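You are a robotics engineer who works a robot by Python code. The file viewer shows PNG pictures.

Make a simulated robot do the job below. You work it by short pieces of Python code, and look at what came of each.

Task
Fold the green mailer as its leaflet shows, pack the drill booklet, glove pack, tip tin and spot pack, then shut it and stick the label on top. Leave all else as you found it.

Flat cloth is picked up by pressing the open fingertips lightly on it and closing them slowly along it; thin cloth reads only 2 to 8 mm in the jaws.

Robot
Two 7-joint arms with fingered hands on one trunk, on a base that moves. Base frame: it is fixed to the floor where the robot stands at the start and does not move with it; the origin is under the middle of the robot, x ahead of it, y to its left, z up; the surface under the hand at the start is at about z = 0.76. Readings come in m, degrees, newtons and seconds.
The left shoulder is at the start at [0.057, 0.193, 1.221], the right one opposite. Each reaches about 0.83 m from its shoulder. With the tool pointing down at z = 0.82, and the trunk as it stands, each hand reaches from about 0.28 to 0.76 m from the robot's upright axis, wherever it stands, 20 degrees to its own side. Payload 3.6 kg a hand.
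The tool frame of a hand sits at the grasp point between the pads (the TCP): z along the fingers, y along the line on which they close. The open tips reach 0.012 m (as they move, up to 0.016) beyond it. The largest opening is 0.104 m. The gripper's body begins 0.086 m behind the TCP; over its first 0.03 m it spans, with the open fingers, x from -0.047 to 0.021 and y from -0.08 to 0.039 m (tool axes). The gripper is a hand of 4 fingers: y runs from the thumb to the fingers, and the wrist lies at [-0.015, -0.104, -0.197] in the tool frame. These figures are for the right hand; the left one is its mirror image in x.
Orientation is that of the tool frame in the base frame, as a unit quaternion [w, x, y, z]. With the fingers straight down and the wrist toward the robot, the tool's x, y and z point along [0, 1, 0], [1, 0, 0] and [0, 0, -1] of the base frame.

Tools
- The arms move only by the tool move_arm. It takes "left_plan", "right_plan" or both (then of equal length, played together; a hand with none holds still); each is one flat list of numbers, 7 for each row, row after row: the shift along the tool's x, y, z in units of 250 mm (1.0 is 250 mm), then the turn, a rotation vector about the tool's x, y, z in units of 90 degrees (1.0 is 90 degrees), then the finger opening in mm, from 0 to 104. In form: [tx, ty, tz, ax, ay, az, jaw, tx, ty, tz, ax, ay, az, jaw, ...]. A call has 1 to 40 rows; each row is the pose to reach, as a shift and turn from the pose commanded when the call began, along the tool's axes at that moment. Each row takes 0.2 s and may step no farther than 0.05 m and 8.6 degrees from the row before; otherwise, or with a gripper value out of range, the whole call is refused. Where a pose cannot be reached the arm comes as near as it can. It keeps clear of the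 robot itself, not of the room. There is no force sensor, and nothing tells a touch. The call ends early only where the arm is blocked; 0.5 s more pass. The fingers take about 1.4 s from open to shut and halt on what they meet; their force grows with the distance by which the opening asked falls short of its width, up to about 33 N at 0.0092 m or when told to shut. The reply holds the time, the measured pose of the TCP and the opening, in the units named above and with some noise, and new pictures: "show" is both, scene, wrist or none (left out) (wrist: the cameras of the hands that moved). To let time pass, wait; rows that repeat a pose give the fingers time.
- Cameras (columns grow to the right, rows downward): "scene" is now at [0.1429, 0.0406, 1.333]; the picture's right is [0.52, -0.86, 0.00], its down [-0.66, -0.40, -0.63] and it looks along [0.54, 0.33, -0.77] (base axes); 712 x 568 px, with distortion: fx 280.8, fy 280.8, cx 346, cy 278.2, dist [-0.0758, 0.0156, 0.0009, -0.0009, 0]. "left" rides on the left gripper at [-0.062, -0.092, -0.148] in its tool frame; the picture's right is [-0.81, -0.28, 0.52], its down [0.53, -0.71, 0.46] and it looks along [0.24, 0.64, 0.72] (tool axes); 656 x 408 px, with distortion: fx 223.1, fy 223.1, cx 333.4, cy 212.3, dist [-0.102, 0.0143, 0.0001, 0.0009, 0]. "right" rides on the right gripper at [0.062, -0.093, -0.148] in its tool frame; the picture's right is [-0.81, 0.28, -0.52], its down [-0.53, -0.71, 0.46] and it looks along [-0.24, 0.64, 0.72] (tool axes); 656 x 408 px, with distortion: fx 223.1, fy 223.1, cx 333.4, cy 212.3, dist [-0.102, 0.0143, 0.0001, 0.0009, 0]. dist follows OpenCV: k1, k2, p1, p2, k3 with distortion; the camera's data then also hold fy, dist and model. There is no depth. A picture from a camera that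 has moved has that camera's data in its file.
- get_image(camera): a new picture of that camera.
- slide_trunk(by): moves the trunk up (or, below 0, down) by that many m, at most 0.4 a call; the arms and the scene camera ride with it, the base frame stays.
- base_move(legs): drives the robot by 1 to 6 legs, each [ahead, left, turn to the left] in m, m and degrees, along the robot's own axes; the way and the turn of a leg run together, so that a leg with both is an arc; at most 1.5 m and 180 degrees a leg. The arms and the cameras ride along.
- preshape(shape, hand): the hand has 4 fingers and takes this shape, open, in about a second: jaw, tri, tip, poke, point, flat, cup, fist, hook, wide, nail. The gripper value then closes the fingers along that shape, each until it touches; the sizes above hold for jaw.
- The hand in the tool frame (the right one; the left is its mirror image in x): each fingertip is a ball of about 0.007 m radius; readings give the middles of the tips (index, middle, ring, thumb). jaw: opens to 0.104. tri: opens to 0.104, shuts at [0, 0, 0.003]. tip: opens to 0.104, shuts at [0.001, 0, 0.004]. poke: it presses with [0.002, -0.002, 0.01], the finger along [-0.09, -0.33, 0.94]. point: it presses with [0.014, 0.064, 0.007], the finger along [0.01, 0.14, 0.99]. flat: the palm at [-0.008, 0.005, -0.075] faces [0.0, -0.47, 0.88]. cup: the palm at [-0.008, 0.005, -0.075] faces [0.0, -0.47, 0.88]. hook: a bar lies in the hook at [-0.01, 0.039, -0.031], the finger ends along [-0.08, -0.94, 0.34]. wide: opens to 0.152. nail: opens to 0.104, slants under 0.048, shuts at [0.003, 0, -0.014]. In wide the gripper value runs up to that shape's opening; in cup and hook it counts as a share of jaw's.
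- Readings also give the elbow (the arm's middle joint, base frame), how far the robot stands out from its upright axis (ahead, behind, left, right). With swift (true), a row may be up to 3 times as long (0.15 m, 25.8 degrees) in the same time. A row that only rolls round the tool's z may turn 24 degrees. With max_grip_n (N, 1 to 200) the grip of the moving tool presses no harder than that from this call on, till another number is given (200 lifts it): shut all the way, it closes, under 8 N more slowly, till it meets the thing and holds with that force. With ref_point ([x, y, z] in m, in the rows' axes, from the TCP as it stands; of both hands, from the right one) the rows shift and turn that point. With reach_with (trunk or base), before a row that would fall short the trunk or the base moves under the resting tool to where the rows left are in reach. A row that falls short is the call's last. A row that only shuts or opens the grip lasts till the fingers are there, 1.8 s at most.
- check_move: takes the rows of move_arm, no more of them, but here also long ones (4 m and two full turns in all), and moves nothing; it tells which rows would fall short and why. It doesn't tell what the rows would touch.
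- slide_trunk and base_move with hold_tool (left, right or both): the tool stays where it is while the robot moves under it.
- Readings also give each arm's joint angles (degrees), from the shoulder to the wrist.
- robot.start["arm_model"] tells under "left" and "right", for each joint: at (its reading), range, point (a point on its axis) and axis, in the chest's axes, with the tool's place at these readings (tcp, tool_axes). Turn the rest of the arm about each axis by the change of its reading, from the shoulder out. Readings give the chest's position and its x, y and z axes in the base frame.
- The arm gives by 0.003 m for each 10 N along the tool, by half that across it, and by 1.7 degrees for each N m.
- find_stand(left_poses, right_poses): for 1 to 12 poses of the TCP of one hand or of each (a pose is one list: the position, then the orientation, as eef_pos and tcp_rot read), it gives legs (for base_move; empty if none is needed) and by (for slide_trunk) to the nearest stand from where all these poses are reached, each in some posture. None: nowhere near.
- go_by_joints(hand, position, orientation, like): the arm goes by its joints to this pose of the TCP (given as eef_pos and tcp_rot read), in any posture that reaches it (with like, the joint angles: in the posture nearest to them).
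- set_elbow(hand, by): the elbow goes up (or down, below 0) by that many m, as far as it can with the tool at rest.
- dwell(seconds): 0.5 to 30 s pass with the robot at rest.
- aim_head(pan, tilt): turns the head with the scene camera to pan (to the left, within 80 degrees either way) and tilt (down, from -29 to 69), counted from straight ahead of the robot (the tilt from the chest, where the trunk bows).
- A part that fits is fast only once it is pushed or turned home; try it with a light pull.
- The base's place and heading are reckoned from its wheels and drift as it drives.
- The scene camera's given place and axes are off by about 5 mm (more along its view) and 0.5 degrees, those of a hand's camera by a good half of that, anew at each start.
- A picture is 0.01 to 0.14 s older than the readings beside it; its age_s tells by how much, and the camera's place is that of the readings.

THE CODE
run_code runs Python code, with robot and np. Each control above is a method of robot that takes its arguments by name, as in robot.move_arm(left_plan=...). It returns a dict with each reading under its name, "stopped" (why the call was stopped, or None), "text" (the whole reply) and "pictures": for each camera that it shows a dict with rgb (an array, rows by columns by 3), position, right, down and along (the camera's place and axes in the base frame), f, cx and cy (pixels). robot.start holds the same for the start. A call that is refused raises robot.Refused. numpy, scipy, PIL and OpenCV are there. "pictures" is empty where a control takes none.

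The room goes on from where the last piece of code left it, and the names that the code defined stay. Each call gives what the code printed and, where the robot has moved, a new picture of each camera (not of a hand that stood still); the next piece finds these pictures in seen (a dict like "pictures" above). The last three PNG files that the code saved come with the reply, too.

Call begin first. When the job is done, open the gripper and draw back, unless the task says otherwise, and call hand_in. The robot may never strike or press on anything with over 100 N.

Request:
begin()

```text
The code runs in /workdir/runs/start0.
time_s: 0.0
left_eef_pos: [0.273, 0.3519, 0.8911]
left_tcp_rot: [0.0, 0.707, 0.707, 0.0]
left_opening: 0.1039
left_shape: jaw
left_fingertips: [[-0.0059, 0.0585, 0.0035], [0.0113, 0.0591, 0.004], [0.0281, 0.0602, 0.0002], [-0.0001, -0.0586, 0.0021]]
left_joint angles: [-28.2, 35.6, 39.4, 143.1, 46.1, -64.0, 10.0]
left_elbow: [-0.1186, 0.3905, 1.0502]
right_eef_pos: [0.4817, 0.0528, 0.9819]
right_tcp_rot: [0.0, 0.707, 0.707, 0.001]
right_opening: 0.1035
right_shape: jaw
right_fingertips: [[0.0062, 0.0577, 0.0031], [-0.0106, 0.0589, 0.0044], [-0.0273, 0.059, 0.0], [-0.0005, -0.0592, 0.0022]]
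right_joint angles: [71.8, 5.2, -54.5, 109.0, 13.4, -111.1, 58.5]
right_elbow: [0.3029, -0.1965, 1.0273]
trunk travel left (down, up): [-0.45, 0.086]
robot x, y, heading: [-0.0023, 0.0007, -0.0]
stands out: [0.558, 0.26, 0.464, 0.268]
chest position: [0.039, -0.0002, 1.2291]
chest axes: [[0.9193, 0.0, -0.3935], [0.0, 1.0, 0.0], [0.3935, 0.0, 0.9193]]
head pan, tilt: [31.1, 50.7]
at 0 s; pictures: scene, right, left
```

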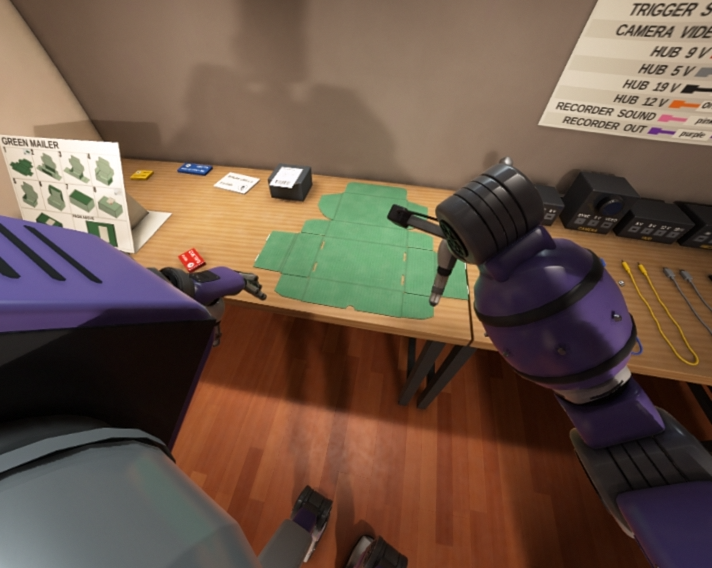

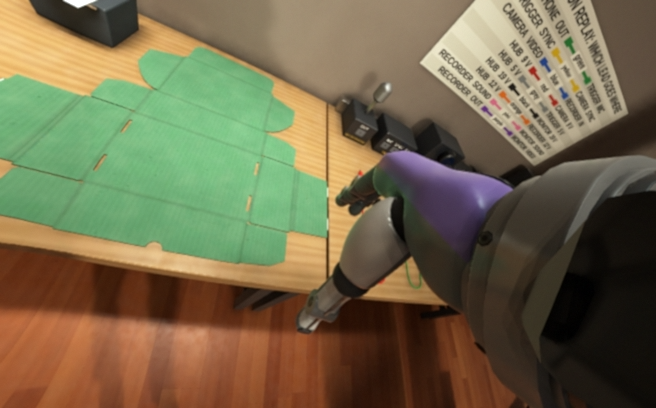

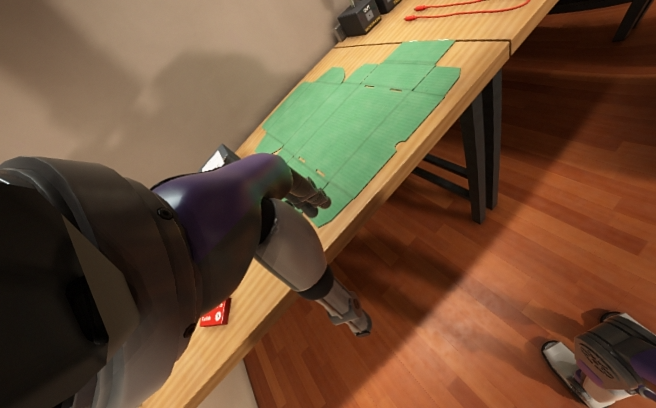

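```python
import numpy as np, cv2, os, json
from PIL import Image
s=robot.start
print(s.keys())
for k,v in s['pictures'].items():
    print(k,{a:(b if a!='rgb' else b.shape) for a,b in v.items()})
print(s['arm_model'])
print([m for m in dir(robot) if not m.startswith('_')])
im=s['pictures']['scene']['rgb']
Image.fromarray(im[120:280,0:180]).resize((1080,960),Image.LANCZOS).save('a.png')
print(os.listdir('.'))
```

```text
dict_keys(['stopped', 'text', 'time_s', 'left_eef_pos', 'left_tcp_rot', 'left_opening', 'left_shape', 'left_fingertips', 'left_joint angles', 'left_elbow', 'right_eef_pos', 'right_tcp_rot', 'right_opening', 'right_shape', 'right_fingertips', 'right_joint angles', 'right_elbow', 'trunk travel left (down, up)', 'robot x, y, heading', 'stands out', 'chest position', 'chest axes', 'head pan, tilt', 'pictures', 'arm_model'])
scene {'position': array([0.1429, 0.0406, 1.333 ]), 'right': array([ 0.5168, -0.8561,  0.    ]), 'down': array([-0.6628, -0.4001, -0.6329]), 'along': array([ 0.5418,  0.3271, -0.7742]), 'f': 280.8, 'cx': 346.0, 'cy': 278.2, 'fy': 280.8, 'dist': array([-0.0758,  0.0156,  0.0009, -0.0009,  0.    ]), 'model': 'radial', 'age_s': 0.033, 'rgb': (568, 712, 3)}
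right {'position': array([0.3879, 0.1137, 1.131 ]), 'right': array([ 0.2751, -0.8105,  0.5171]), 'down': array([-0.7143, -0.5323, -0.4543]), 'along': array([ 0.6434, -0.2445, -0.7254]), 'f': 223.1, 'cx': 333.4, 'cy': 212.3, 'fy': 223.1, 'dist': array([-1.02e-01,  1.43e-02,  1.00e-04,  9.00e-04,  0.00e+00]), 'model': 'radial', 'age_s': 0.052, 'rgb': (408, 656, 3)}
left {'position': array([0.1795, 0.2921, 1.0373]), 'right': array([-0.2749, -0.8102, -0.5177]), 'down': array([-0.7129,  0.5331, -0.4556]), 'along': array([ 0.6451,  0.2438, -0.7241]), 'f': 223.1, 'cx': 333.4, 'cy': 212.3, 'fy': 223.1, 'dist': array([-1.02e-01,  1.43e-02,  1.00e-04,  9.00e-04,  0.00e+00]), 'model': 'radial', 'age_s': 0.045, 'rgb': (408, 656, 3)}
{'left': {'at': [-28.21, 35.57, 39.42, 143.14, 46.09, -63.98, 9.97], 'range': [[-66.0, 170.0], [-23.0, 147.0], [-147.0, 147.0], [2.0, 144.0], [-164.0, 164.0], [-115.0, 115.0], [-172.0, 172.0]], 'point': [[0.02, 0.1246, 0.0], [0.02, 0.1926, 0.0], [-0.016, 0.2471, -0.0671], [-0.075, 0.3892, -0.2248], [0.0139, 0.3971, -0.1876], [0.1746, 0.3666, -0.0799], [0.2223, 0.3666, -0.1073]], 'axis': [[0.0, -1.0, 0.0], [0.8812, 0.0, -0.4727], [0.3845, -0.5818, 0.7168], [0.3471, -0.6284, -0.6962], [-0.8208, 0.1556, -0.5497], [-0.0862, -0.9849, -0.1502], [-0.8676, 0.0001, 0.4973]], 'slides': [False, False, False, False, False, False, False], 'tcp': [0.3482, 0.3516, -0.2202], 'tool_axes': [[0.0, 1.0, -0.0001], [0.9193, 0.0, 0.3936], [0.3936, -0.0001, -0.9193]]}, 'right': {'at': [71.81, 5.21, -54.47, 109.0, 13.38, -111.09, 58.54], 'range': [[-66.0, 170.0], [-23.0, 147.0], [-147.0, 147.0], [2.0, 144.0], [-164.0, 164.0], [-115.0, 115.0], [-172.0, 172.0]], 'point': [[0.02, -0.1246, 0.0], [0.02, -0.1926, 0.0], [0.1086, -0.2011, -0.0291], [0.3225, -0.1973, -0.0815], [0.3445, -0.1188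, -0.0297], [0.3308, 0.0371, 0.0881], [0.3785, 0.0371, 0.0608]], 'axis': [[0.0, -1.0, 0.0], [-0.3121, 0.0, -0.95], [0.9461, -0.0908, -0.3108], [0.2038, -0.5788, 0.7896], [-0.0701, 0.7959, 0.6014], [0.4243, -0.5219, 0.74], [0.8676, 0.0, -0.4973]], 'slides': [False, False, False, False, False, False, False], 'tcp': [0.5045, 0.0521, -0.0521], 'tool_axes': [[0.0, 1.0, 0.0], [0.9193, 0.0, 0.3936], [0.3936, 0.0, -0.9193]]}}
['Refused', 'start']
['now.json', '.link', '.new', 'a.png', '.mark', '.shown', 'printed.txt', 'pics']
at 0 s; pictures: a.png
```

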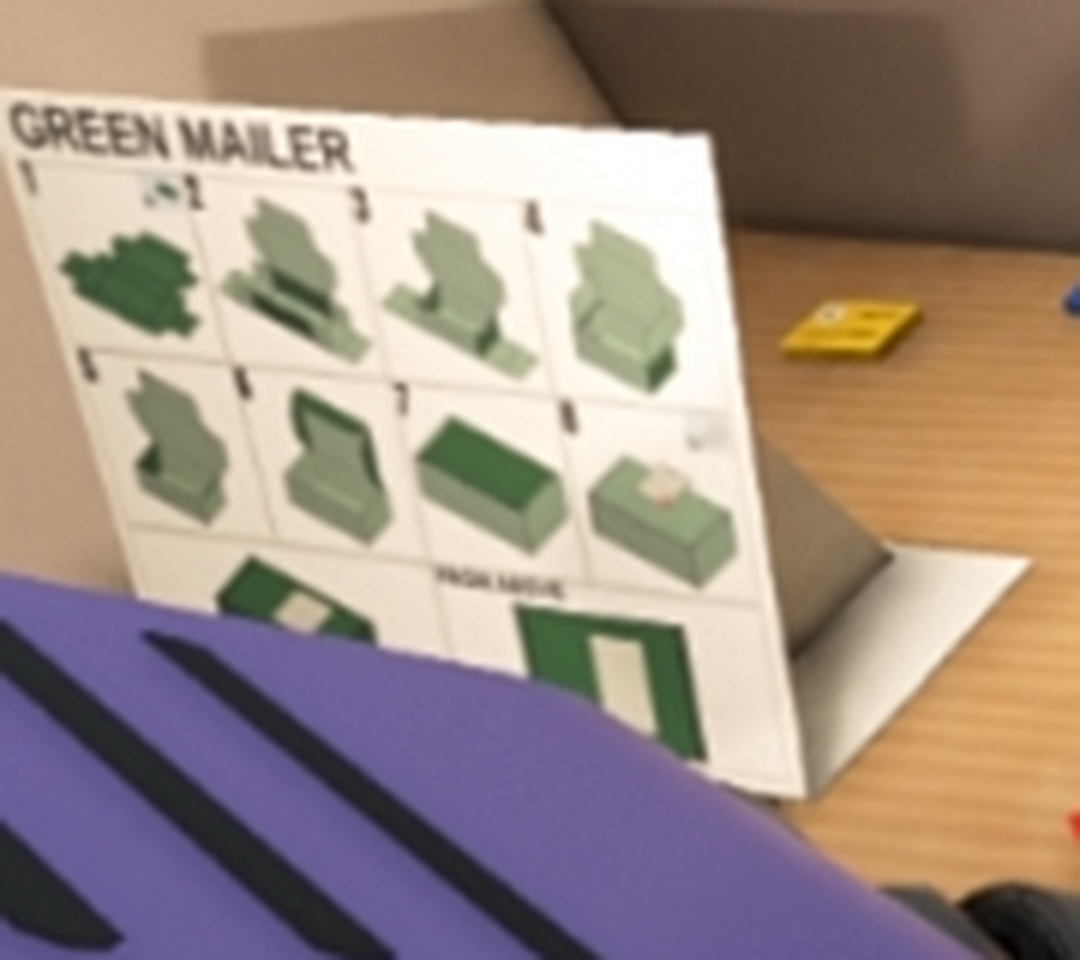

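```python
lib = r'''
import numpy as np, cv2
from PIL import Image, ImageDraw
from scipy.spatial.transform import Rotation as Rot, Slerp
np.set_printoptions(precision=4, suppress=True, linewidth=160)
def K(p): return np.array([[p['f'],0,p['cx']],[0,p.get('fy',p['f']),p['cy']],[0,0,1.]])
def RC(p): return np.array([p['right'],p['down'],p['along']]).T
def ray(p,uv):
    uv=np.array(uv,float).reshape(-1,1,2)
    n=cv2.undistortPointsIter(uv,K(p),np.array(p['dist'],float),None,None,(cv2.TERM_CRITERIA_COUNT|cv2.TERM_CRITERIA_EPS,100,1e-9)).reshape(-1,2)
    d=np.c_[n,np.ones(len(n))]@RC(p).T
    return d/np.linalg.norm(d,axis=1)[:,None]
def onz(p,uv,z=0.76):
    d=ray(p,uv); o=np.array(p['position'])
    t=(z-o[2])/d[:,2]
    r=o+d*t[:,None]
    return r[0] if np.ndim(uv)==1 else r
def proj(p,X):
    X1=np.array(X,float).reshape(-1,3)
    c=(X1-np.array(p['position']))@RC(p)
    x=c[:,0]/c[:,2]; y=c[:,1]/c[:,2]
    k1,k2,p1,p2,k3=p['dist']
    r2=x*x+y*y
    rad=1+k1*r2+k2*r2*r2+k3*r2**3
    xd=x*rad+2*p1*x*y+p2*(r2+2*x*x); yd=y*rad+p1*(r2+2*y*y)+2*p2*x*y
    r=np.c_[p['f']*xd+p['cx'],p.get('fy',p['f'])*yd+p['cy']]
    r[(c[:,2]<=0.005)|(r2>6)]=-1e4
    return r[0] if np.ndim(X)==1 else r
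def tri(obs):
    A=np.zeros((3,3));b=np.zeros(3)
    for p,uv in obs:
        d=ray(p,uv)[0];M=np.eye(3)-np.outer(d,d);A+=M;b+=M@np.array(p['position'])
    X=np.linalg.solve(A,b)
    return X,[float(np.linalg.norm(proj(p,X)-np.array(uv))) for p,uv in obs]
def crop(p,box,sc=4,name='a.png',grid=0,pts=None):
    im=p['rgb'] if isinstance(p,dict) else p
    x0,y0,x1,y1=[int(v) for v in box]
    I=Image.fromarray(im).crop((x0,y0,x1,y1)).resize((int((x1-x0)*sc),int((y1-y0)*sc)),Image.BICUBIC)
    d=ImageDraw.Draw(I)
    if grid:
        for x in range((x0//grid+1)*grid,x1,grid):
            d.line([((x-x0+.5)*sc,0),((x-x0+.5)*sc,8)],fill=(255,255,0)); d.text(((x-x0+.5)*sc+2,8),str(x),fill=(255,255,0))
        for y in range((y0//grid+1)*grid,y1,grid):
            d.line([(0,(y-y0+.5)*sc),(8,(y-y0+.5)*sc)],fill=(255,255,0)); d.text((10,(y-y0+.5)*sc-5),str(y),fill=(255,255,0))
    if pts is not None:
        for u,v in np.array(pts).reshape(-1,2):
            X=(u-x0+.5)*sc;Y=(v-y0+.5)*sc
            d.ellipse([X-2,Y-2,X+2,Y+2],outline=(255,0,0))
    I.save(name); return I
def ortho(p,xr,yr,z=0.76,res=0.001,name='o.png',grid=0.05,save=True):
    # up = +x, left = +y
    xs=np.arange(xr[1],xr[0],-res); ys=np.arange(yr[1],yr[0],-res)
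    Y,X=np.meshgrid(ys,xs)
    uv=proj(p,np.c_[X.ravel(),Y.ravel(),np.full(X.size,z)]).reshape(X.shape+(2,)).astype(np.float32)
    im=cv2.remap(p['rgb'],uv[...,0],uv[...,1],cv2.INTER_CUBIC)
    I=Image.fromarray(im)
    if grid:
        d=ImageDraw.Draw(I,'RGBA')
        for x in np.arange(np.ceil(xr[0]/grid)*grid,xr[1],grid):
            r=(xr[1]-x)/res; d.line([(0,r),(I.size[0],r)],fill=(255,255,0,70)); d.text((2,r),'%.2f'%x,fill=(255,255,0))
        for y in np.arange(np.ceil(yr[0]/grid)*grid,yr[1],grid):
            c=(yr[1]-y)/res; d.line([(c,0),(c,I.size[1])],fill=(255,255,0,70)); d.text((c+2,2),'%.2f'%y,fill=(255,255,0))
    if save: I.save(name)
    return I
def q2R(q): return Rot.from_quat([q[1],q[2],q[3],q[0]]).as_matrix()
def R2q(R):
    q=Rot.from_matrix(R).as_quat(); return [float(q[3]),float(q[0]),float(q[1]),float(q[2])]
def Rx(a): return Rot.from_euler('x',a,degrees=True).as_matrix()
def Ry(a): return Rot.from_euler('y',a,degrees=True).as_matrix()
def Rz(a): return Rot.from_euler('z',a,degrees=True).as_matrix()
RD=np.array([[0,1,0],[1,0,0],[0,0,-1.]]).T
def unit(v):
    v=np.array(v,float); return v/np.linalg.norm(v)
def Rzy(z,y):
    z=unit(z); y=np.array(y,float); y=unit(y-z*(y@z)); return np.array([np.cross(y,z),y,z]).T
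'''
open('lib.py','w').write(lib); exec(lib)
sp=s['pictures']['scene']
for n,uv in dict(leafBR=(134,252),leafbase=(171,213),yellow=(141,175),blue=(195,168),white=(236,183),disp=(290,198),red=(192,259),boxFL=(277,291),boxFR=(432,318),boxBack=(375,184),boxL=(256,262),boxR=(467,297),edge1=(260,305),edge2=(470,345),back1=(130,158),back2=(440,190)).items():
    print(n,onz(sp,uv))
ortho(sp,(0.2,1.05),(-0.4,1.1),res=0.0012)
```

```text
leafBR [0.3041 0.8765 0.76  ]
leafbase [0.4824 0.9374 0.76  ]
yellow [0.5781 1.2698 0.76  ]
blue [0.7232 1.1092 0.76  ]
white [0.7259 0.8742 0.76  ]
disp [0.752  0.6359 0.76  ]
red [0.3775 0.6961 0.76  ]
boxFL [0.4169 0.4116 0.76  ]
boxFR [0.5451 0.0441 0.76  ]
boxBack [0.9829 0.4228 0.76  ]
boxL [0.4643 0.5277 0.76  ]
boxR [ 0.6499 -0.0118  0.76  ]
edge1 [0.3617 0.4199 0.76  ]
edge2 [ 0.5222 -0.0554  0.76  ]
back1 [0.6395 1.4547 0.76  ]
back2 [1.0746 0.2042 0.76  ]
at 0 s; pictures: o.png
```

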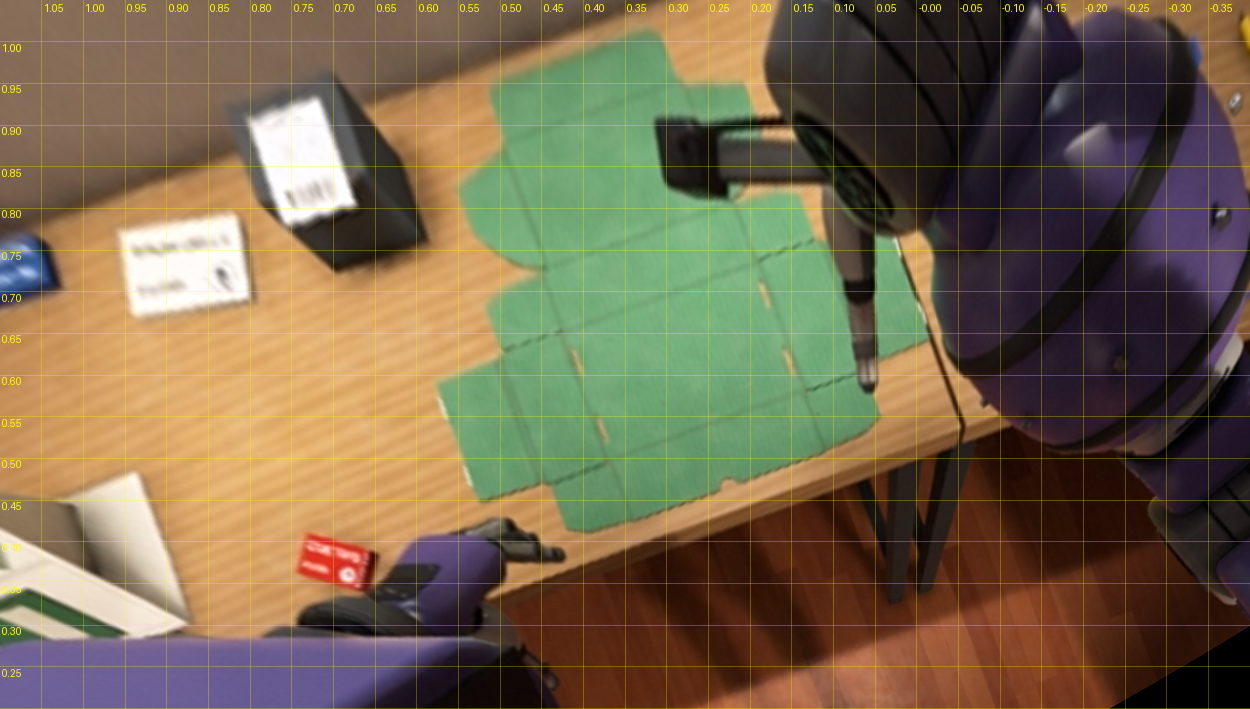

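```python
r1=robot.aim_head(pan=65,tilt=25)
Image.fromarray(r1['pictures']['scene']['rgb']).save('a.png')
print(r1['text'])
r2=robot.aim_head(pan=0,tilt=69)
Image.fromarray(r2['pictures']['scene']['rgb']).save('b.png')
r3=robot.aim_head(pan=19,tilt=35)
```

```text
time_s: 1.4
left_eef_pos: [0.273, 0.3519, 0.8911]
left_tcp_rot: [0.0, 0.707, 0.707, 0.0]
left_opening: 0.1039
left_shape: jaw
left_fingertips: [[-0.0059, 0.0585, 0.0035], [0.0113, 0.0591, 0.004], [0.0281, 0.0602, 0.0002], [-0.0001, -0.0586, 0.0021]]
left_joint angles: [-28.2, 35.6, 39.4, 143.1, 46.1, -64.0, 10.0]
left_elbow: [-0.1186, 0.3905, 1.0502]
right_eef_pos: [0.4817, 0.0528, 0.9819]
right_tcp_rot: [0.0, 0.707, 0.707, 0.001]
right_opening: 0.1035
right_shape: jaw
right_fingertips: [[0.0062, 0.0577, 0.0031], [-0.0106, 0.0589, 0.0044], [-0.0273, 0.059, 0.0], [-0.0005, -0.0592, 0.0022]]
right_joint angles: [71.8, 5.2, -54.5, 109.0, 13.4, -111.1, 58.5]
right_elbow: [0.3029, -0.1965, 1.0273]
trunk travel left (down, up): [-0.45, 0.086]
robot x, y, heading: [-0.0023, 0.0007, -0.0]
stands out: [0.558, 0.26, 0.464, 0.268]
chest position: [0.039, -0.0002, 1.2291]
chest axes: [[0.9193, 0.0, -0.3935], [0.0, 1.0, 0.0], [0.3935, 0.0, 0.9193]]
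head pan, tilt: [64.9, 25.0]
at 5 s; pictures: scene, a.png, b.png
```

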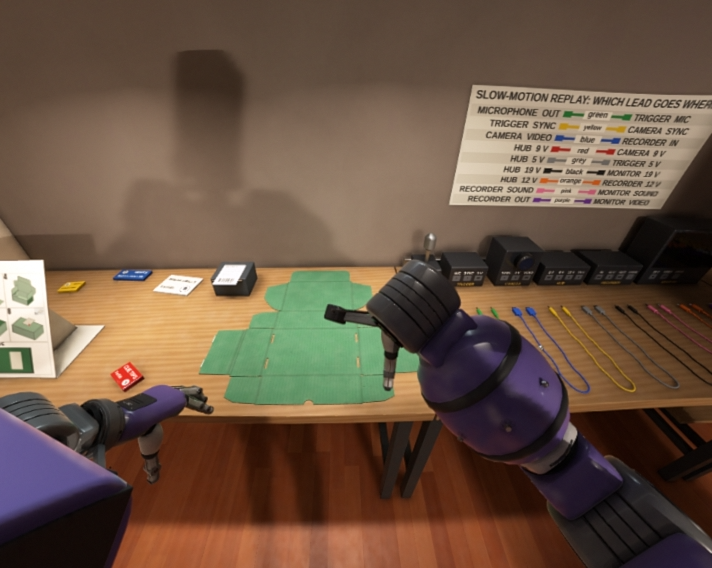

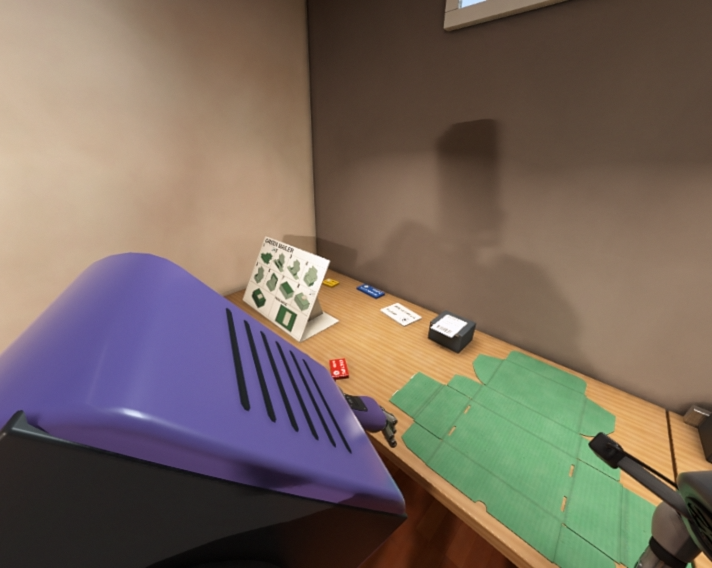

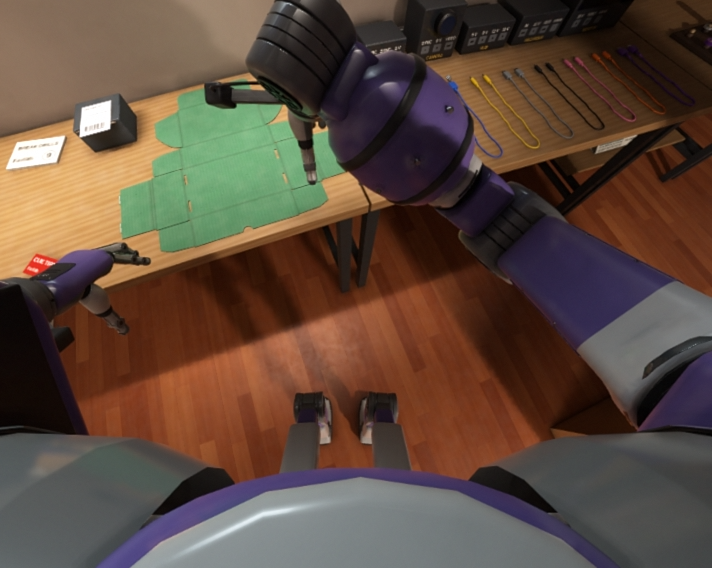

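```python
lib2 = r'''
ST={'last':None,'cmd':{}}
def upd(r,sync=False):
    if 'left_eef_pos' in r: ST['last']=r
    if sync:
        for h in ('left','right'): resync(h)
    return r
def meas(h):
    r=ST['last']; return np.array(r[h+'_eef_pos'],float),q2R(r[h+'_tcp_rot'])
def resync(h):
    p,R=meas(h); j=ST['cmd'].get(h,(0,0,ST['last'][h+'_opening']*1000))[2]
    ST['cmd'][h]=(p,R,j)
def cmd(h): return ST['cmd'][h]
def angb(A,B): return np.degrees(Rot.from_matrix(A.T@B).magnitude())
def _fill(h,wps):
    p,R,j=cmd(h); out=[]
    for w in wps:
        w=list(w)+[None]*(3-len(w))
        p=p if w[0] is None else np.array(w[0],float); R=R if w[1] is None else np.array(w[1]); j=j if w[2] is None else w[2]
        out.append((p,R,j))
    return out
def _interp(a,b,n):
    rv=Rot.from_matrix(a[1].T@b[1]).as_rotvec()
    return [(a[0]+(b[0]-a[0])*t,a[1]@Rot.from_rotvec(rv*t).as_matrix(),a[2]+(b[2]-a[2])*t) for t in np.arange(1,n+1)/n]
def plan(left=None,right=None,step=0.03,astep=7.):
    W={h:_fill(h,w) for h,w in (('left',left),('right',right)) if w is not None}
    n=max(len(w) for w in W.values())
    for h in W: W[h]=W[h]+[W[h][-1]]*(n-len(W[h]))
    cur={h:cmd(h) for h in W}; rows={h:[] for h in W}
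    for i in range(n):
        k=1
        for h in W:
            k=max(k,int(np.ceil(np.linalg.norm(W[h][i][0]-cur[h][0])/step-1e-6)),int(np.ceil(angb(cur[h][1],W[h][i][1])/astep-1e-6)))
        for h in W:
            rows[h]+=_interp(cur[h],W[h][i],k); cur[h]=W[h][i]
    return rows
def flat(base,rows):
    o=[]
    for p,R,j in rows:
        o+=list(base[1].T@(p-base[0])/0.25)+list(np.degrees(Rot.from_matrix(base[1].T@R).as_rotvec())/90)+[float(np.clip(j,0,152))]
    return [float(round(v,5)) for v in o]
def err(h):
    p,R=meas(h); c=cmd(h); return p-c[0],angb(R,c[1])
def mv(left=None,right=None,step=0.03,astep=7.,quiet=False,**kw):
    rows=plan(left,right,step,astep)
    n=len(next(iter(rows.values())))
    for i in range(0,n,40):
        a={h+'_plan':flat(cmd(h),rows[h][i:i+40]) for h in rows}
        r=upd(robot.move_arm(**a,**kw))
        for h in rows: ST['cmd'][h]=rows[h][min(i+40,n)-1]
        if r['stopped']:
            print('STOPPED:',r['stopped'])
            for h in rows:
                print(h,'err',err(h)); resync(h)
            break
    if not quiet:
        for h in rows: show(h)
    return r
def show(h):
    r=ST['last']; e=err(h)
    print(h,'p',np.array(r[h+'_eef_pos']),'err mm',np.round(e[0]*1000,1),'%.1fdeg'%e[1],'open',r[h+'_opening'],'J',r[h+'_joint angles'],'t',r['time_s'])
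def chk(left=None,right=None):
    a={}
    for h,w in (('left',left),('right',right)):
        if w is not None: a[h+'_plan']=flat(cmd(h),_fill(h,w))
    r=robot.check_move(**a); return r['text']
def pic(c):
    return robot.get_image(camera=c)['pictures'][c]
def sv(p,name): Image.fromarray(p['rgb']).save(name)
'''
open('lib2.py','w').write(lib2); exec(lib2)
upd(r3,True)
print(chk(left=[([0.30,0.33,1.0],RD)],right=[([0.36,-0.25,1.0],RD)]))
r=mv(left=[([0.30,0.33,1.0],RD)],right=[([0.38,-0.25,1.0],RD)])
print(r['text'])
```

```text
left hand would fall short: row 1 (row 1: joint 4 at its end (1 is at the shoulder); short by 0.106 m and 0.0 degrees; the last pose is in reach with the trunk moved by -0.2 m; with reach_with the robot looks for a place from which the rows are in reach)
right hand would fall short: row 1 (row 1: joint 4 at its end (1 is at the shoulder); short by 0.109 m and 0.0 degrees; the last pose is in reach with the trunk moved by 0.05 m; with reach_with the robot looks for a place from which the rows are in reach)
left fingertips at the last pose, as now bent (base frame): [[0.357, 0.324, 0.995], [0.358, 0.341, 0.994], [0.359, 0.358, 0.998], [0.24, 0.33, 0.996]]
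right fingertips at the last pose, as now bent (base frame): [[0.418, -0.245, 0.998], [0.419, -0.262, 0.997], [0.419, -0.279, 1.001], [0.301, -0.251, 0.999]]
left p [0.2755 0.3507 0.8982] err mm [ -24.5   20.7 -101.8] 0.0deg open 0.1039 J [-27.4, 36.8, 40.6, 144.0, 47.2, -65.7, 11.3] t 5.4
right p [ 0.4627 -0.0028  0.9872] err mm [ 82.7 247.2 -12.8] 0.2deg open 0.1036 J [73.1, 17.1, -55.4, 120.5, 21.9, -112.2, 63.4] t 5.4
time_s: 5.4
left_eef_pos: [0.2755, 0.3507, 0.8982]
left_tcp_rot: [0.0, 0.707, 0.707, 0.0]
left_opening: 0.1039
left_shape: jaw
left_fingertips: [[-0.0059, 0.0585, 0.0035], [0.0113, 0.0591, 0.004], [0.0281, 0.0602, 0.0002], [-0.0001, -0.0586, 0.0021]]
left_joint angles: [-27.4, 36.8, 40.6, 144.0, 47.2, -65.7, 11.3]
left_elbow: [-0.1108, 0.3948, 1.0543]
left hand out of reach, approached as far as the arm can: row 2 (row 2: joint 4 at its end (1 is at the shoulder); short by 0.011 m and 0.0 degrees)
right_eef_pos: [0.4627, -0.0028, 0.9872]
right_tcp_rot: [0.0, 0.707, 0.707, 0.002]
right_opening: 0.1036
right_shape: jaw
right_fingertips: [[0.0062, 0.0577, 0.0031], [-0.0106, 0.0589, 0.0044], [-0.0273, 0.059, 0.0], [-0.0005, -0.0592, 0.0022]]
right_joint angles: [73.1, 17.1, -55.4, 120.5, 21.9, -112.2, 63.4]
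right_elbow: [0.3013, -0.2626, 1.037]
left joints allow a turn about the tool's z of: [270.0, 0.0]
right joints allow a turn about the tool's z of: [90.0, -240.0]
trunk travel left (down, up): [-0.45, 0.086]
robot x, y, heading: [-0.0023, 0.0007, -0.0]
stands out: [0.538, 0.26, 0.47, 0.33]
chest position: [0.0383, -0.0007, 1.227]
chest axes: [[0.9189, 0.0, -0.3945], [-0.0001, 1.0, -0.0002], [0.3945, 0.0002, 0.9189]]
head pan, tilt: [18.9, 35.0]
at 5 s; pictures: scene, right, left
```

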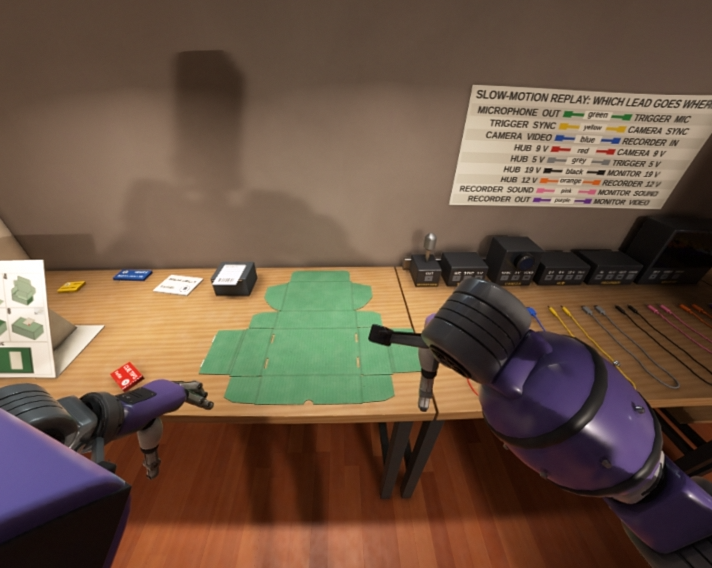

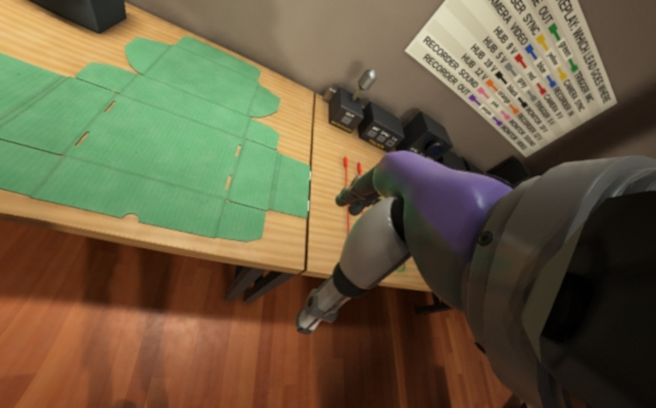

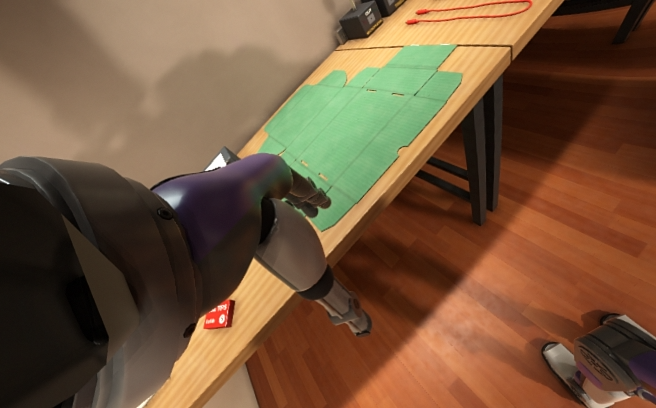

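```python
lib3 = r'''
from scipy.optimize import least_squares
AM=robot.start['arm_model']
def chest():
    r=ST['last']; return np.array(r['chest position']),np.array(r['chest axes']).T
def fk(h,q,ch=None,full=False):
    m=AM[h]; R=np.eye(3); t=np.zeros(3); pts=[];axs=[]
    for i in range(7):
        a=np.array(m['axis'][i]);a=a/np.linalg.norm(a); p=np.array(m['point'][i])
        pts.append(R@p+t); axs.append(R@a)
        Ri=Rot.from_rotvec(a*np.radians(q[i]-m['at'][i])).as_matrix()
        t=R@(p-Ri@p)+t; R=R@Ri
    c,C=ch if ch is not None else chest()
    P=C@(R@np.array(m['tcp'])+t)+c; RR=C@R@np.array(m['tool_axes']).T
    if full: return P,RR,np.array(pts)@C.T+c,np.array(axs)@C.T
    return P,RR
def ik(h,p,R,q0=None,ch=None,margin=3,w=0.0005):
    q0=np.array(ST['last'][h+'_joint angles'] if q0 is None else q0,float)
    rg=np.array(AM[h]['range']); lo=rg[:,0]+margin; hi=rg[:,1]-margin
    ch=ch if ch is not None else chest()
    def f(q):
        P,RR=fk(h,q,ch)
        return np.r_[(P-p)*10,Rot.from_matrix(RR@R.T).as_rotvec()*2,(q-q0)*w*0.1]
    s=least_squares(f,np.clip(q0,lo+.01,hi-.01),bounds=(lo,hi),max_nfev=60)
    P,RR=fk(h,s.x,ch)
    return s.x,np.linalg.norm(P-p),angb(RR,R)
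'''
open('lib3.py','w').write(lib3); exec(lib3)
lib2=lib2.replace("if r['stopped']:\n            print('STOPPED:',r['stopped'])","bad=[l for l in r['text'].split('\\n') if ('reach' in l or 'short' in l or 'block' in l)]\n        if r['stopped'] or bad:\n            print('STOPPED:',r['stopped'],bad); r['bad']=True")
lib2=lib2.replace("ST={'last':None,'cmd':{}}","ST=globals().get('ST',{'last':None,'cmd':{}})")
open('lib2.py','w').write(lib2); exec(lib2)
resync('left');resync('right')
for h in ('left','right'):
    P,R,pts,axs=fk(h,ST['last'][h+'_joint angles'],full=True)
    print(h,P,meas(h)[0],angb(R,meas(h)[1]));print(pts)
    print('tool-frame joints',(pts-P)@R); print(axs@R)
    P,R,pts,axs=fk(h,[0,0,0,0,0,0,0],ch=(np.zeros(3),np.eye(3)),full=True)
    print('zero',P,R,pts,axs)
print(r.keys())
```

```text
left [0.2757 0.35   0.8977] [0.2755 0.3507 0.8982] 0.13092398655978255
[[ 0.0567  0.1239  1.2191]
 [ 0.0567  0.1919  1.2191]
 [-0.0013  0.248   1.1715]
 [-0.1137  0.394   1.0507]
 [-0.0172  0.4001  1.0534]
 [ 0.171   0.3652  1.0948]
 [ 0.2041  0.3652  1.0509]]
tool-frame joints [[-0.2265 -0.2185 -0.3215]
 [-0.1585 -0.2185 -0.3216]
 [-0.1023 -0.2765 -0.2742]
 [ 0.0439 -0.3891 -0.1537]
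 [ 0.05   -0.2926 -0.1563]
 [ 0.015  -0.1044 -0.1973]
 [ 0.015  -0.0713 -0.1533]]
[[-1.     -0.      0.0011]
 [ 0.0008  0.6328  0.7743]
 [-0.5997  0.62   -0.506 ]
 [-0.6071  0.0596  0.7924]
 [ 0.1787 -0.9615  0.2092]
 [-0.9806 -0.1566  0.118 ]
 [ 0.0001 -0.6018 -0.7986]]
zero [-0.0154  0.1776 -0.8204] [[-0.0001  0.7986 -0.6018]
 [ 1.      0.     -0.    ]
 [ 0.0001 -0.6018 -0.7986]] [[ 0.02    0.1246  0.    ]
 [ 0.02    0.1926  0.    ]
 [ 0.02    0.1926 -0.0936]
 [ 0.0492  0.1926 -0.312 ]
 [ 0.02    0.1926 -0.4042]
 [ 0.02    0.1926 -0.6   ]
 [ 0.02    0.1926 -0.6551]] [[ 0.     -1.      0.    ]
 [ 1.      0.     -0.    ]
 [-0.     -0.0001  1.    ]
 [-0.0001 -1.     -0.0001]
 [ 0.0001 -0.0001  1.    ]
 [-0.0001 -1.     -0.    ]
 [ 0.     -0.      1.    ]]
right [ 0.462  -0.0045  0.9856] [ 0.4627 -0.0028  0.9872] 0.1571601162823147
[[ 0.0567 -0.1253  1.2191]
 [ 0.0567 -0.1933  1.2191]
 [ 0.1251 -0.2208  1.1615]
 [ 0.3008 -0.2621  1.0351]
 [ 0.3368 -0.1817  1.0746]
 [ 0.3572 -0.0196  1.1827]
 [ 0.3904 -0.0196  1.1389]]
tool-frame joints [[-0.121  -0.4048 -0.2341]
 [-0.189  -0.4048 -0.2342]
 [-0.2165 -0.3364 -0.1765]
 [-0.2577 -0.1608 -0.0499]
 [-0.1772 -0.1248 -0.0893]
 [-0.015  -0.1045 -0.1973]
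 [-0.015  -0.0714 -0.1534]]
[[-1.      0.0012 -0.0011]
 [-0.0016 -0.6455  0.7638]
 [-0.2938  0.7304  0.6166]
 [-0.5415  0.4044 -0.7371]
 [ 0.8279  0.1036 -0.5513]
 [-0.4478  0.7142 -0.5381]
 [ 0.      0.6018  0.7986]]
zero [-0.0153 -0.1776 -0.8203] [[ 0.0002  0.7986 -0.6019]
 [ 1.     -0.0002 -0.    ]
 [-0.0002 -0.6019 -0.7986]] [[ 0.02   -0.1246  0.    ]
 [ 0.02   -0.1926  0.    ]
 [ 0.02   -0.1926 -0.0936]
 [ 0.0492 -0.1926 -0.312 ]
 [ 0.0201 -0.1926 -0.404 ]
 [ 0.02   -0.1926 -0.5999]
 [ 0.02   -0.1926 -0.6549]] [[ 0.     -1.      0.    ]
 [-1.      0.     -0.0001]
 [ 0.0001  0.     -1.    ]
 [-0.0001 -1.      0.    ]
 [ 0.      0.0001 -1.    ]
 [-0.0002 -1.      0.    ]
 [-0.     -0.0002 -1.    ]]
dict_keys(['stopped', 'text', 'time_s', 'left_eef_pos', 'left_tcp_rot', 'left_opening', 'left_shape', 'left_fingertips', 'left_joint angles', 'left_elbow', 'left hand out of reach, approached as far as the arm can', 'right_eef_pos', 'right_tcp_rot', 'right_opening', 'right_shape', 'right_fingertips', 'right_joint angles', 'right_elbow', "left joints allow a turn about the tool's z of", "right joints allow a turn about the tool's z of", 'trunk travel left (down, up)', 'robot x, y, heading', 'stands out', 'chest position', 'chest axes', 'head pan, tilt', 'pictures'])
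at 5 s; pictures: none, as the robot has not moved
```

```python
p1=r1['pictures']['scene']
BL=onz(p1,(243,301));BR=onz(p1,(300,343));print(BL,BR,np.linalg.norm(BL-BR))
print(tri([(p1,(331,260)),(sp,(118,141)),(r3['pictures']['scene'],(44,260))]))
print(tri([(p1,(300,343)),(sp,(134,252)),(r3['pictures']['scene'],(55,378))]))
print(onz(p1,[(224,297),(316,270)]))
crop(p1,(220,220,400,360),6,'a.png',grid=20)
ortho(seen['scene'],(0.3,1.1),(-0.1,0.7),res=0.0008)
```

```text
[0.158  1.2539 0.76  ] [0.3034 0.8629 0.76  ] 0.4171013020721735
(array([0.4324, 0.8777, 1.0401]), [0.3267332908023011, 0.41783466816073184, 0.8876361354765534])
(array([0.2863, 0.7885, 0.8191]), [0.3353965615461691, 0.5166664572535297, 0.3428951223553427])
[[0.0821 1.3293 0.76  ]
 [0.5685 1.4438 0.76  ]]
at 5 s; pictures: a.png, o.png
```

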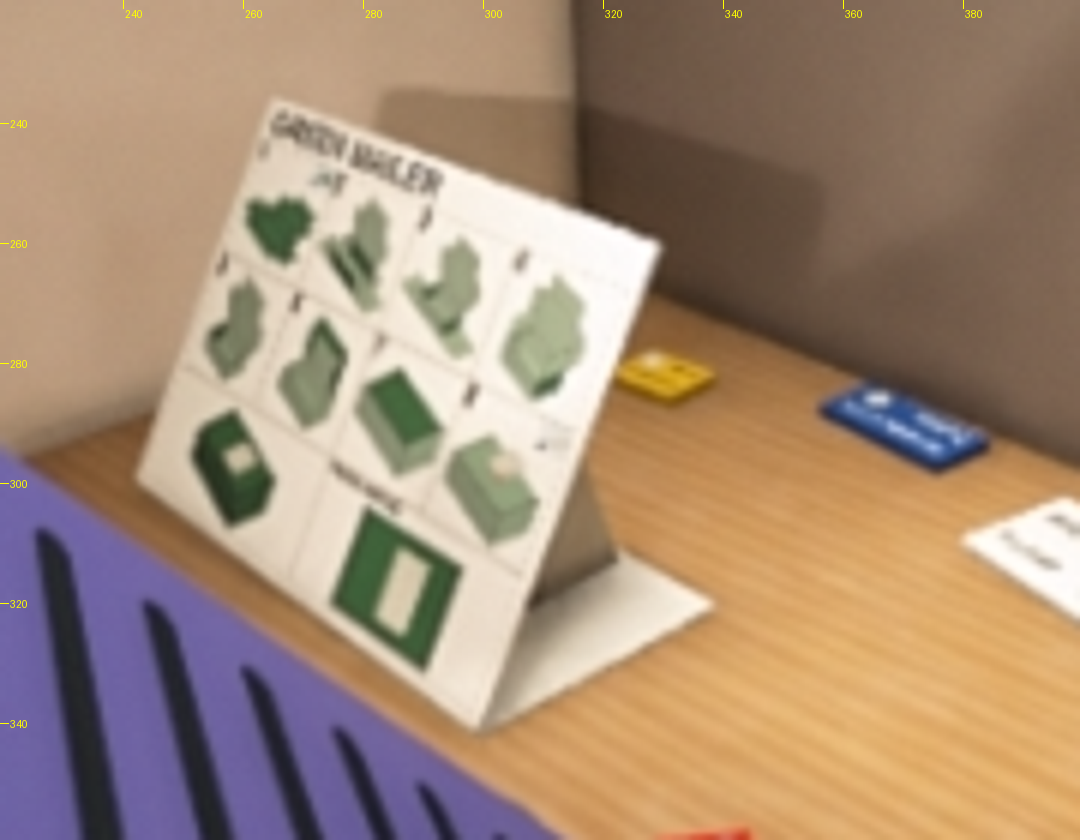

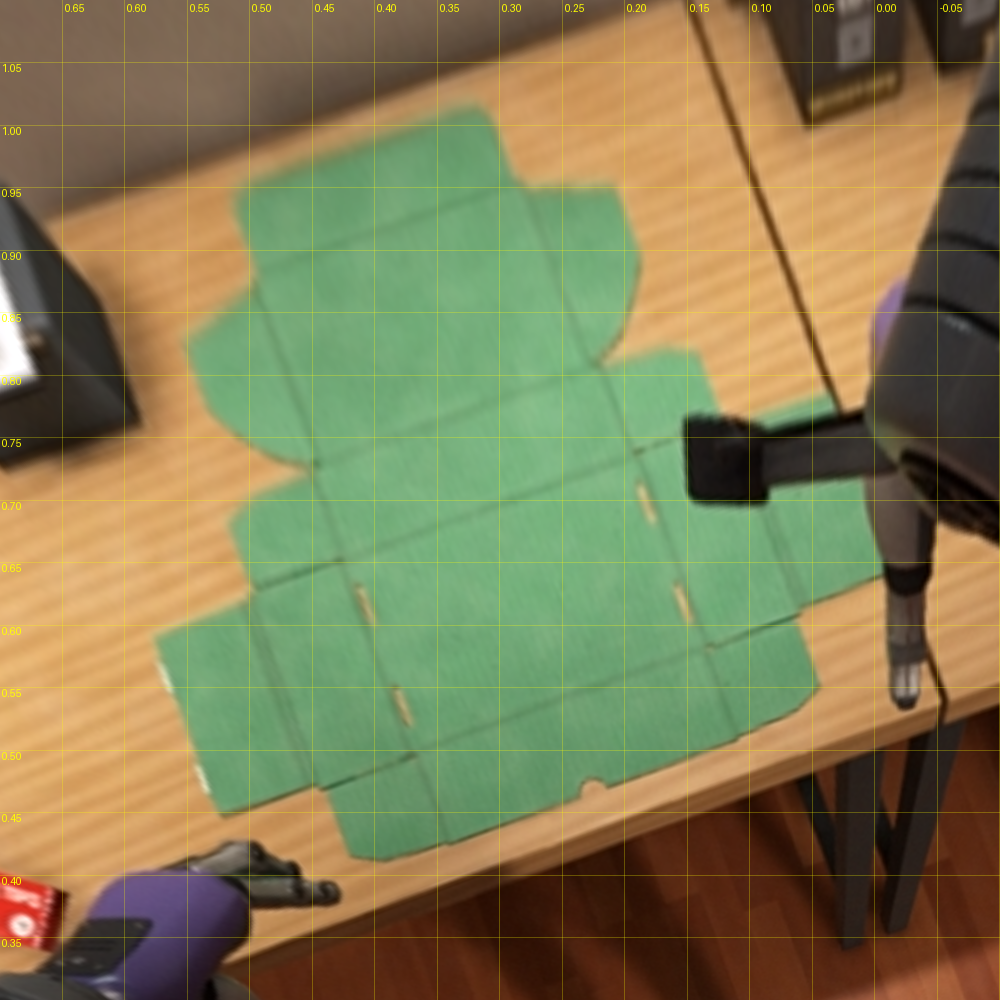

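```python
for h,sg in (('left',1),('right',-1)):
    for q in ([10,25,0,110,0,-20,0],[10,25,0,110,0,-20,90*sg],[10,25,0,110,0,-20,-90*sg],[0,20,0,120,0,-50,0]):
        P,R,pts,axs=fk(h,q,full=True)
        print(h,q,P,'y',R[:,1],'z',R[:,2],'elb',pts[3],'wr',pts[5])
```

```text
left [10, 25, 0, 110, 0, -20, 0] [0.514  0.295  0.8477] y [ 0.7516 -0.3374  0.5669] z [ 0.6525  0.2542 -0.7139] elb [0.0203 0.3237 0.9371] wr [0.3082 0.2937 0.9356]
left [10, 25, 0, 110, 0, -20, 90] [0.5224 0.2553 0.8838] y [0.6631 0.7239 0.1905] z [ 0.7192 -0.5456 -0.4303] elb [0.0203 0.3237 0.9371] wr [0.3082 0.2937 0.9356]
left [10, 25, 0, 110, 0, -20, -90] [0.5231 0.332  0.8864] y [ 0.5086 -0.7239 -0.4662] z [0.8357 0.5454 0.0646] elb [0.0203 0.3237 0.9371] wr [0.3082 0.2937 0.9356]
left [0, 20, 0, 120, 0, -50, 0] [0.3913 0.281  0.7611] y [ 0.9726 -0.1862  0.1394] z [ 0.1895  0.2867 -0.9391] elb [-0.0322  0.2986  0.9381] wr [0.2544 0.258  0.9365]
right [10, 25, 0, 110, 0, -20, 0] [ 0.5141 -0.2965  0.848 ] y [0.7516 0.3375 0.5668] z [ 0.6526 -0.2546 -0.7137] elb [ 0.0204 -0.3252  0.9373] wr [ 0.3083 -0.2951  0.9357]
right [10, 25, 0, 110, 0, -20, -90] [ 0.5231 -0.3335  0.8866] y [ 0.5087  0.7237 -0.4665] z [ 0.8356 -0.5455  0.0649] elb [ 0.0204 -0.3252  0.9373] wr [ 0.3083 -0.2951  0.9357]
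right [10, 25, 0, 110, 0, -20, 90] [ 0.5226 -0.2569  0.884 ] y [ 0.663  -0.7239  0.191 ] z [ 0.7193  0.5453 -0.4305] elb [ 0.0204 -0.3252  0.9373] wr [ 0.3083 -0.2951  0.9357]
right [0, 20, 0, 120, 0, -50, 0] [ 0.3915 -0.2825  0.7613] y [0.9726 0.1862 0.1394] z [ 0.1896 -0.2871 -0.939 ] elb [-0.0321 -0.3001  0.9383] wr [ 0.2545 -0.2594  0.9366]
at 5 s; pictures: none, as the robot has not moved
```

```python
def gbj(h,p,R,like=None):
    a=dict(hand=h,position=[float(v) for v in p],orientation=R2q(R))
    if like is not None: a['like']=[float(v) for v in like]
    r=upd(robot.go_by_joints(**a))
    if r['stopped']: print('STOPPED',r['stopped']); resync(h)
    else: ST['cmd'][h]=(np.array(p,float),np.array(R),cmd(h)[2])
    show(h); return r
Rp=Ry(-45)@RD
print(Rp)
for h,sg in (('right',-1),('left',1)):
    p=np.array([0.44,0.33*sg,0.95])
    q,e,a=ik(h,p,Rp,[0,25,0,125,0,-20,0]);print(q,e,a)
    gbj(h,p,Rp,q)
```

```text
[[ 0.      0.7071  0.7071]
 [ 1.      0.      0.    ]
 [ 0.      0.7071 -0.7071]]
[ -8.5586  29.6552  19.7757 130.3849  20.0167 -20.855   15.7341] 2.3869792849084134e-07 9.38058135839756e-05
right p [ 0.4395 -0.3306  0.9489] err mm [-0.5 -0.6 -1.1] 0.2deg open 0.1036 J [-9.1, 30.1, 19.7, 129.9, 19.3, -20.0, 16.9] t 8.3
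[ -8.7042  29.6049  19.6174 130.0451  19.9003 -20.44    15.6856] 2.3657194456855786e-07 9.326426549536253e-05
left p [0.4412 0.3296 0.9499] err mm [ 1.2 -0.4 -0.1] 0.3deg open 0.104 J [-8.5, 29.1, 19.9, 129.9, 21.8, -20.6, 13.5] t 9.9
at 10 s; pictures: scene, right, left
```

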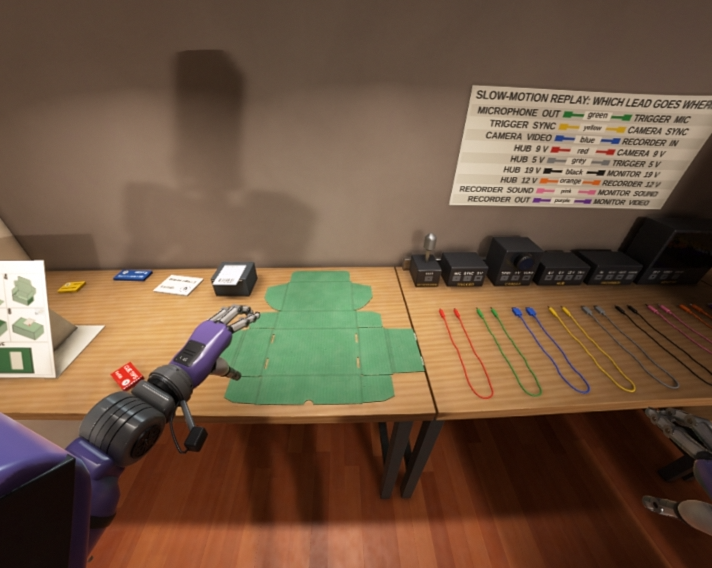

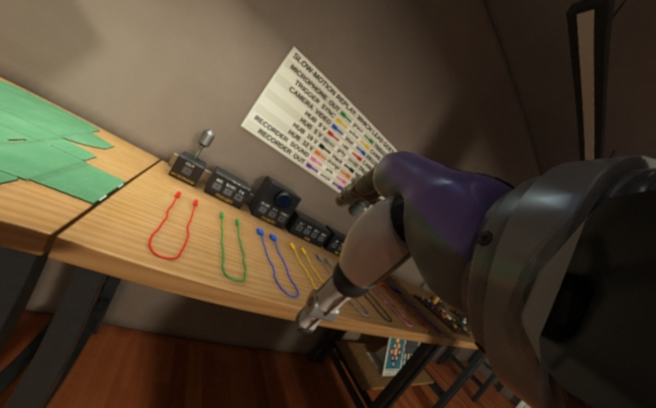

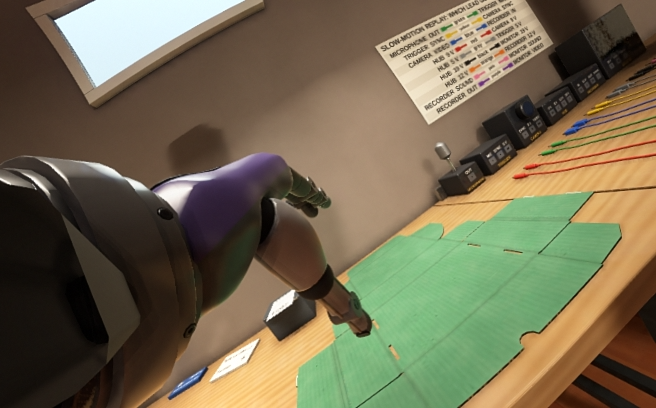

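```python
def base(legs,**kw):
    r=upd(robot.base_move(legs=legs,**kw),True); print(r['stopped'],r['robot x, y, heading'],r['stands out']); return r
r=base([[0,0,19.5],[0,0.62,0]])
r=upd(robot.aim_head(pan=25,tilt=35))
pl=r['pictures']['scene']
```

```text
None [-0.2057, 0.5874, 19.4] [0.494, 0.26, 0.431, 0.435]
at 18 s; pictures: scene, right, left
```

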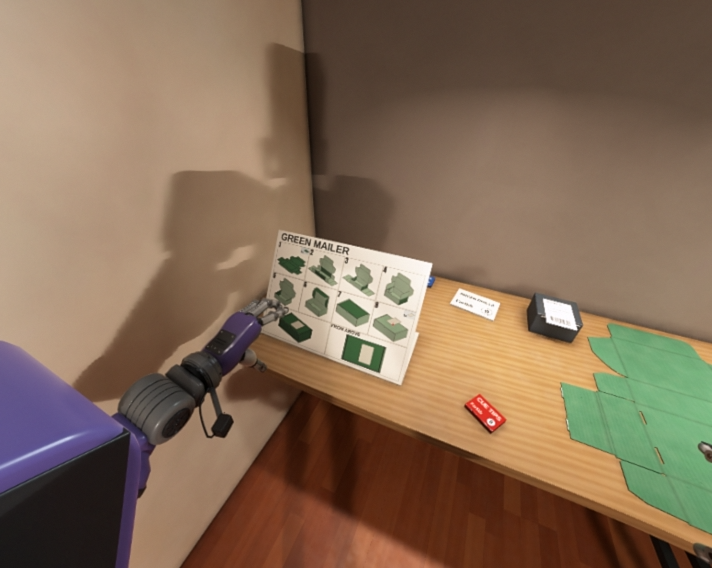

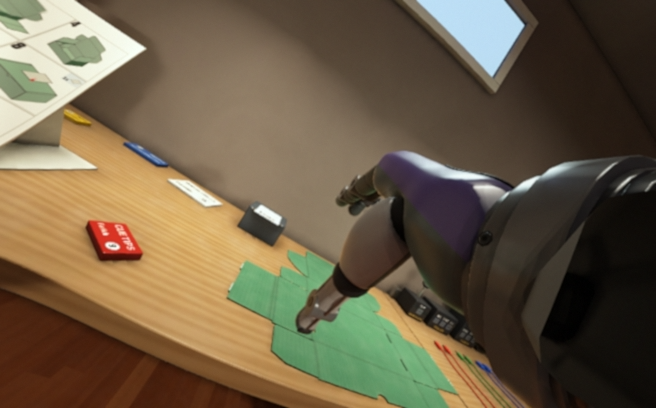

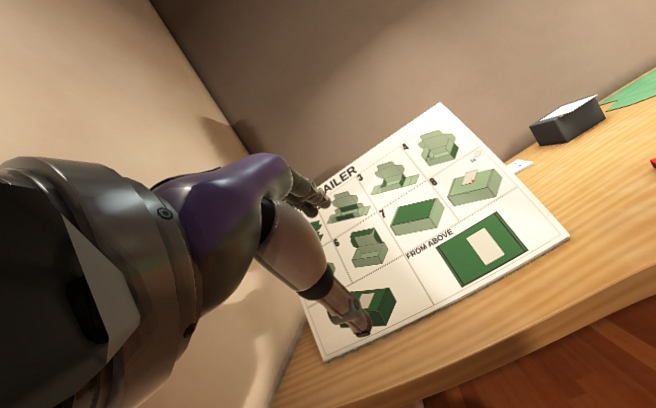

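```python
L=seen['left'];Rr=seen['right'];S=seen['scene']
TR=tri([(S,(432,263)),(L,(441,102)),(Rr,(146,49))]);print(TR)
BRc=tri([(S,(401,384)),(L,(570,238))]);print(BRc)
BLc=onz(L,(324,362));print(BLc)
TH=19.5;RT=Rz(TH)
def T(u,v,z): return RT@np.array([u,v,z],float)
def Ti(p): return np.array(p)@RT
print(Ti(TR[0]),Ti(BRc[0]),Ti(BLc))
def rect(p,O,ex,ey,w,h,res,name):
    xs=np.arange(0,w,res);ys=np.arange(h,0,-res);X,Y=np.meshgrid(xs,ys)
    P=O+X[...,None]*ex+Y[...,None]*ey
    uv=proj(p,P.reshape(-1,3)).reshape(X.shape+(2,)).astype(np.float32)
    im=cv2.remap(p['rgb'],uv[...,0],uv[...,1],cv2.INTER_CUBIC); Image.fromarray(im).save(name); return im
ex=unit(BRc[0]-BLc);ey=unit(TR[0]-BRc[0]);print(ex,ey,np.linalg.norm(TR[0]-BRc[0]))
rect(L,BLc,ex,ey,0.43,0.32,0.0004,'a.png');
print(Ti(L['position']),Ti(meas('left')[0]))
```

```text
(array([0.4565, 0.9135, 1.0245]), [1.6245527326794749, 0.9330858017849538, 2.0220001522483577])
(array([0.3147, 0.8636, 0.7607]), [0.3498336145353246, 0.7578675760852462])
[0.171  1.2637 0.76  ]
[0.7352 0.7088 1.0245] [0.5849 0.7091 0.7607] [0.583  1.1342 0.76  ]
[ 0.3381 -0.9411  0.0017] [0.4669 0.1643 0.8689] 0.30361703101006254
[0.2719 0.8906 0.99  ] [0.4445 0.9509 0.9505]
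at 18 s; pictures: a.png
```

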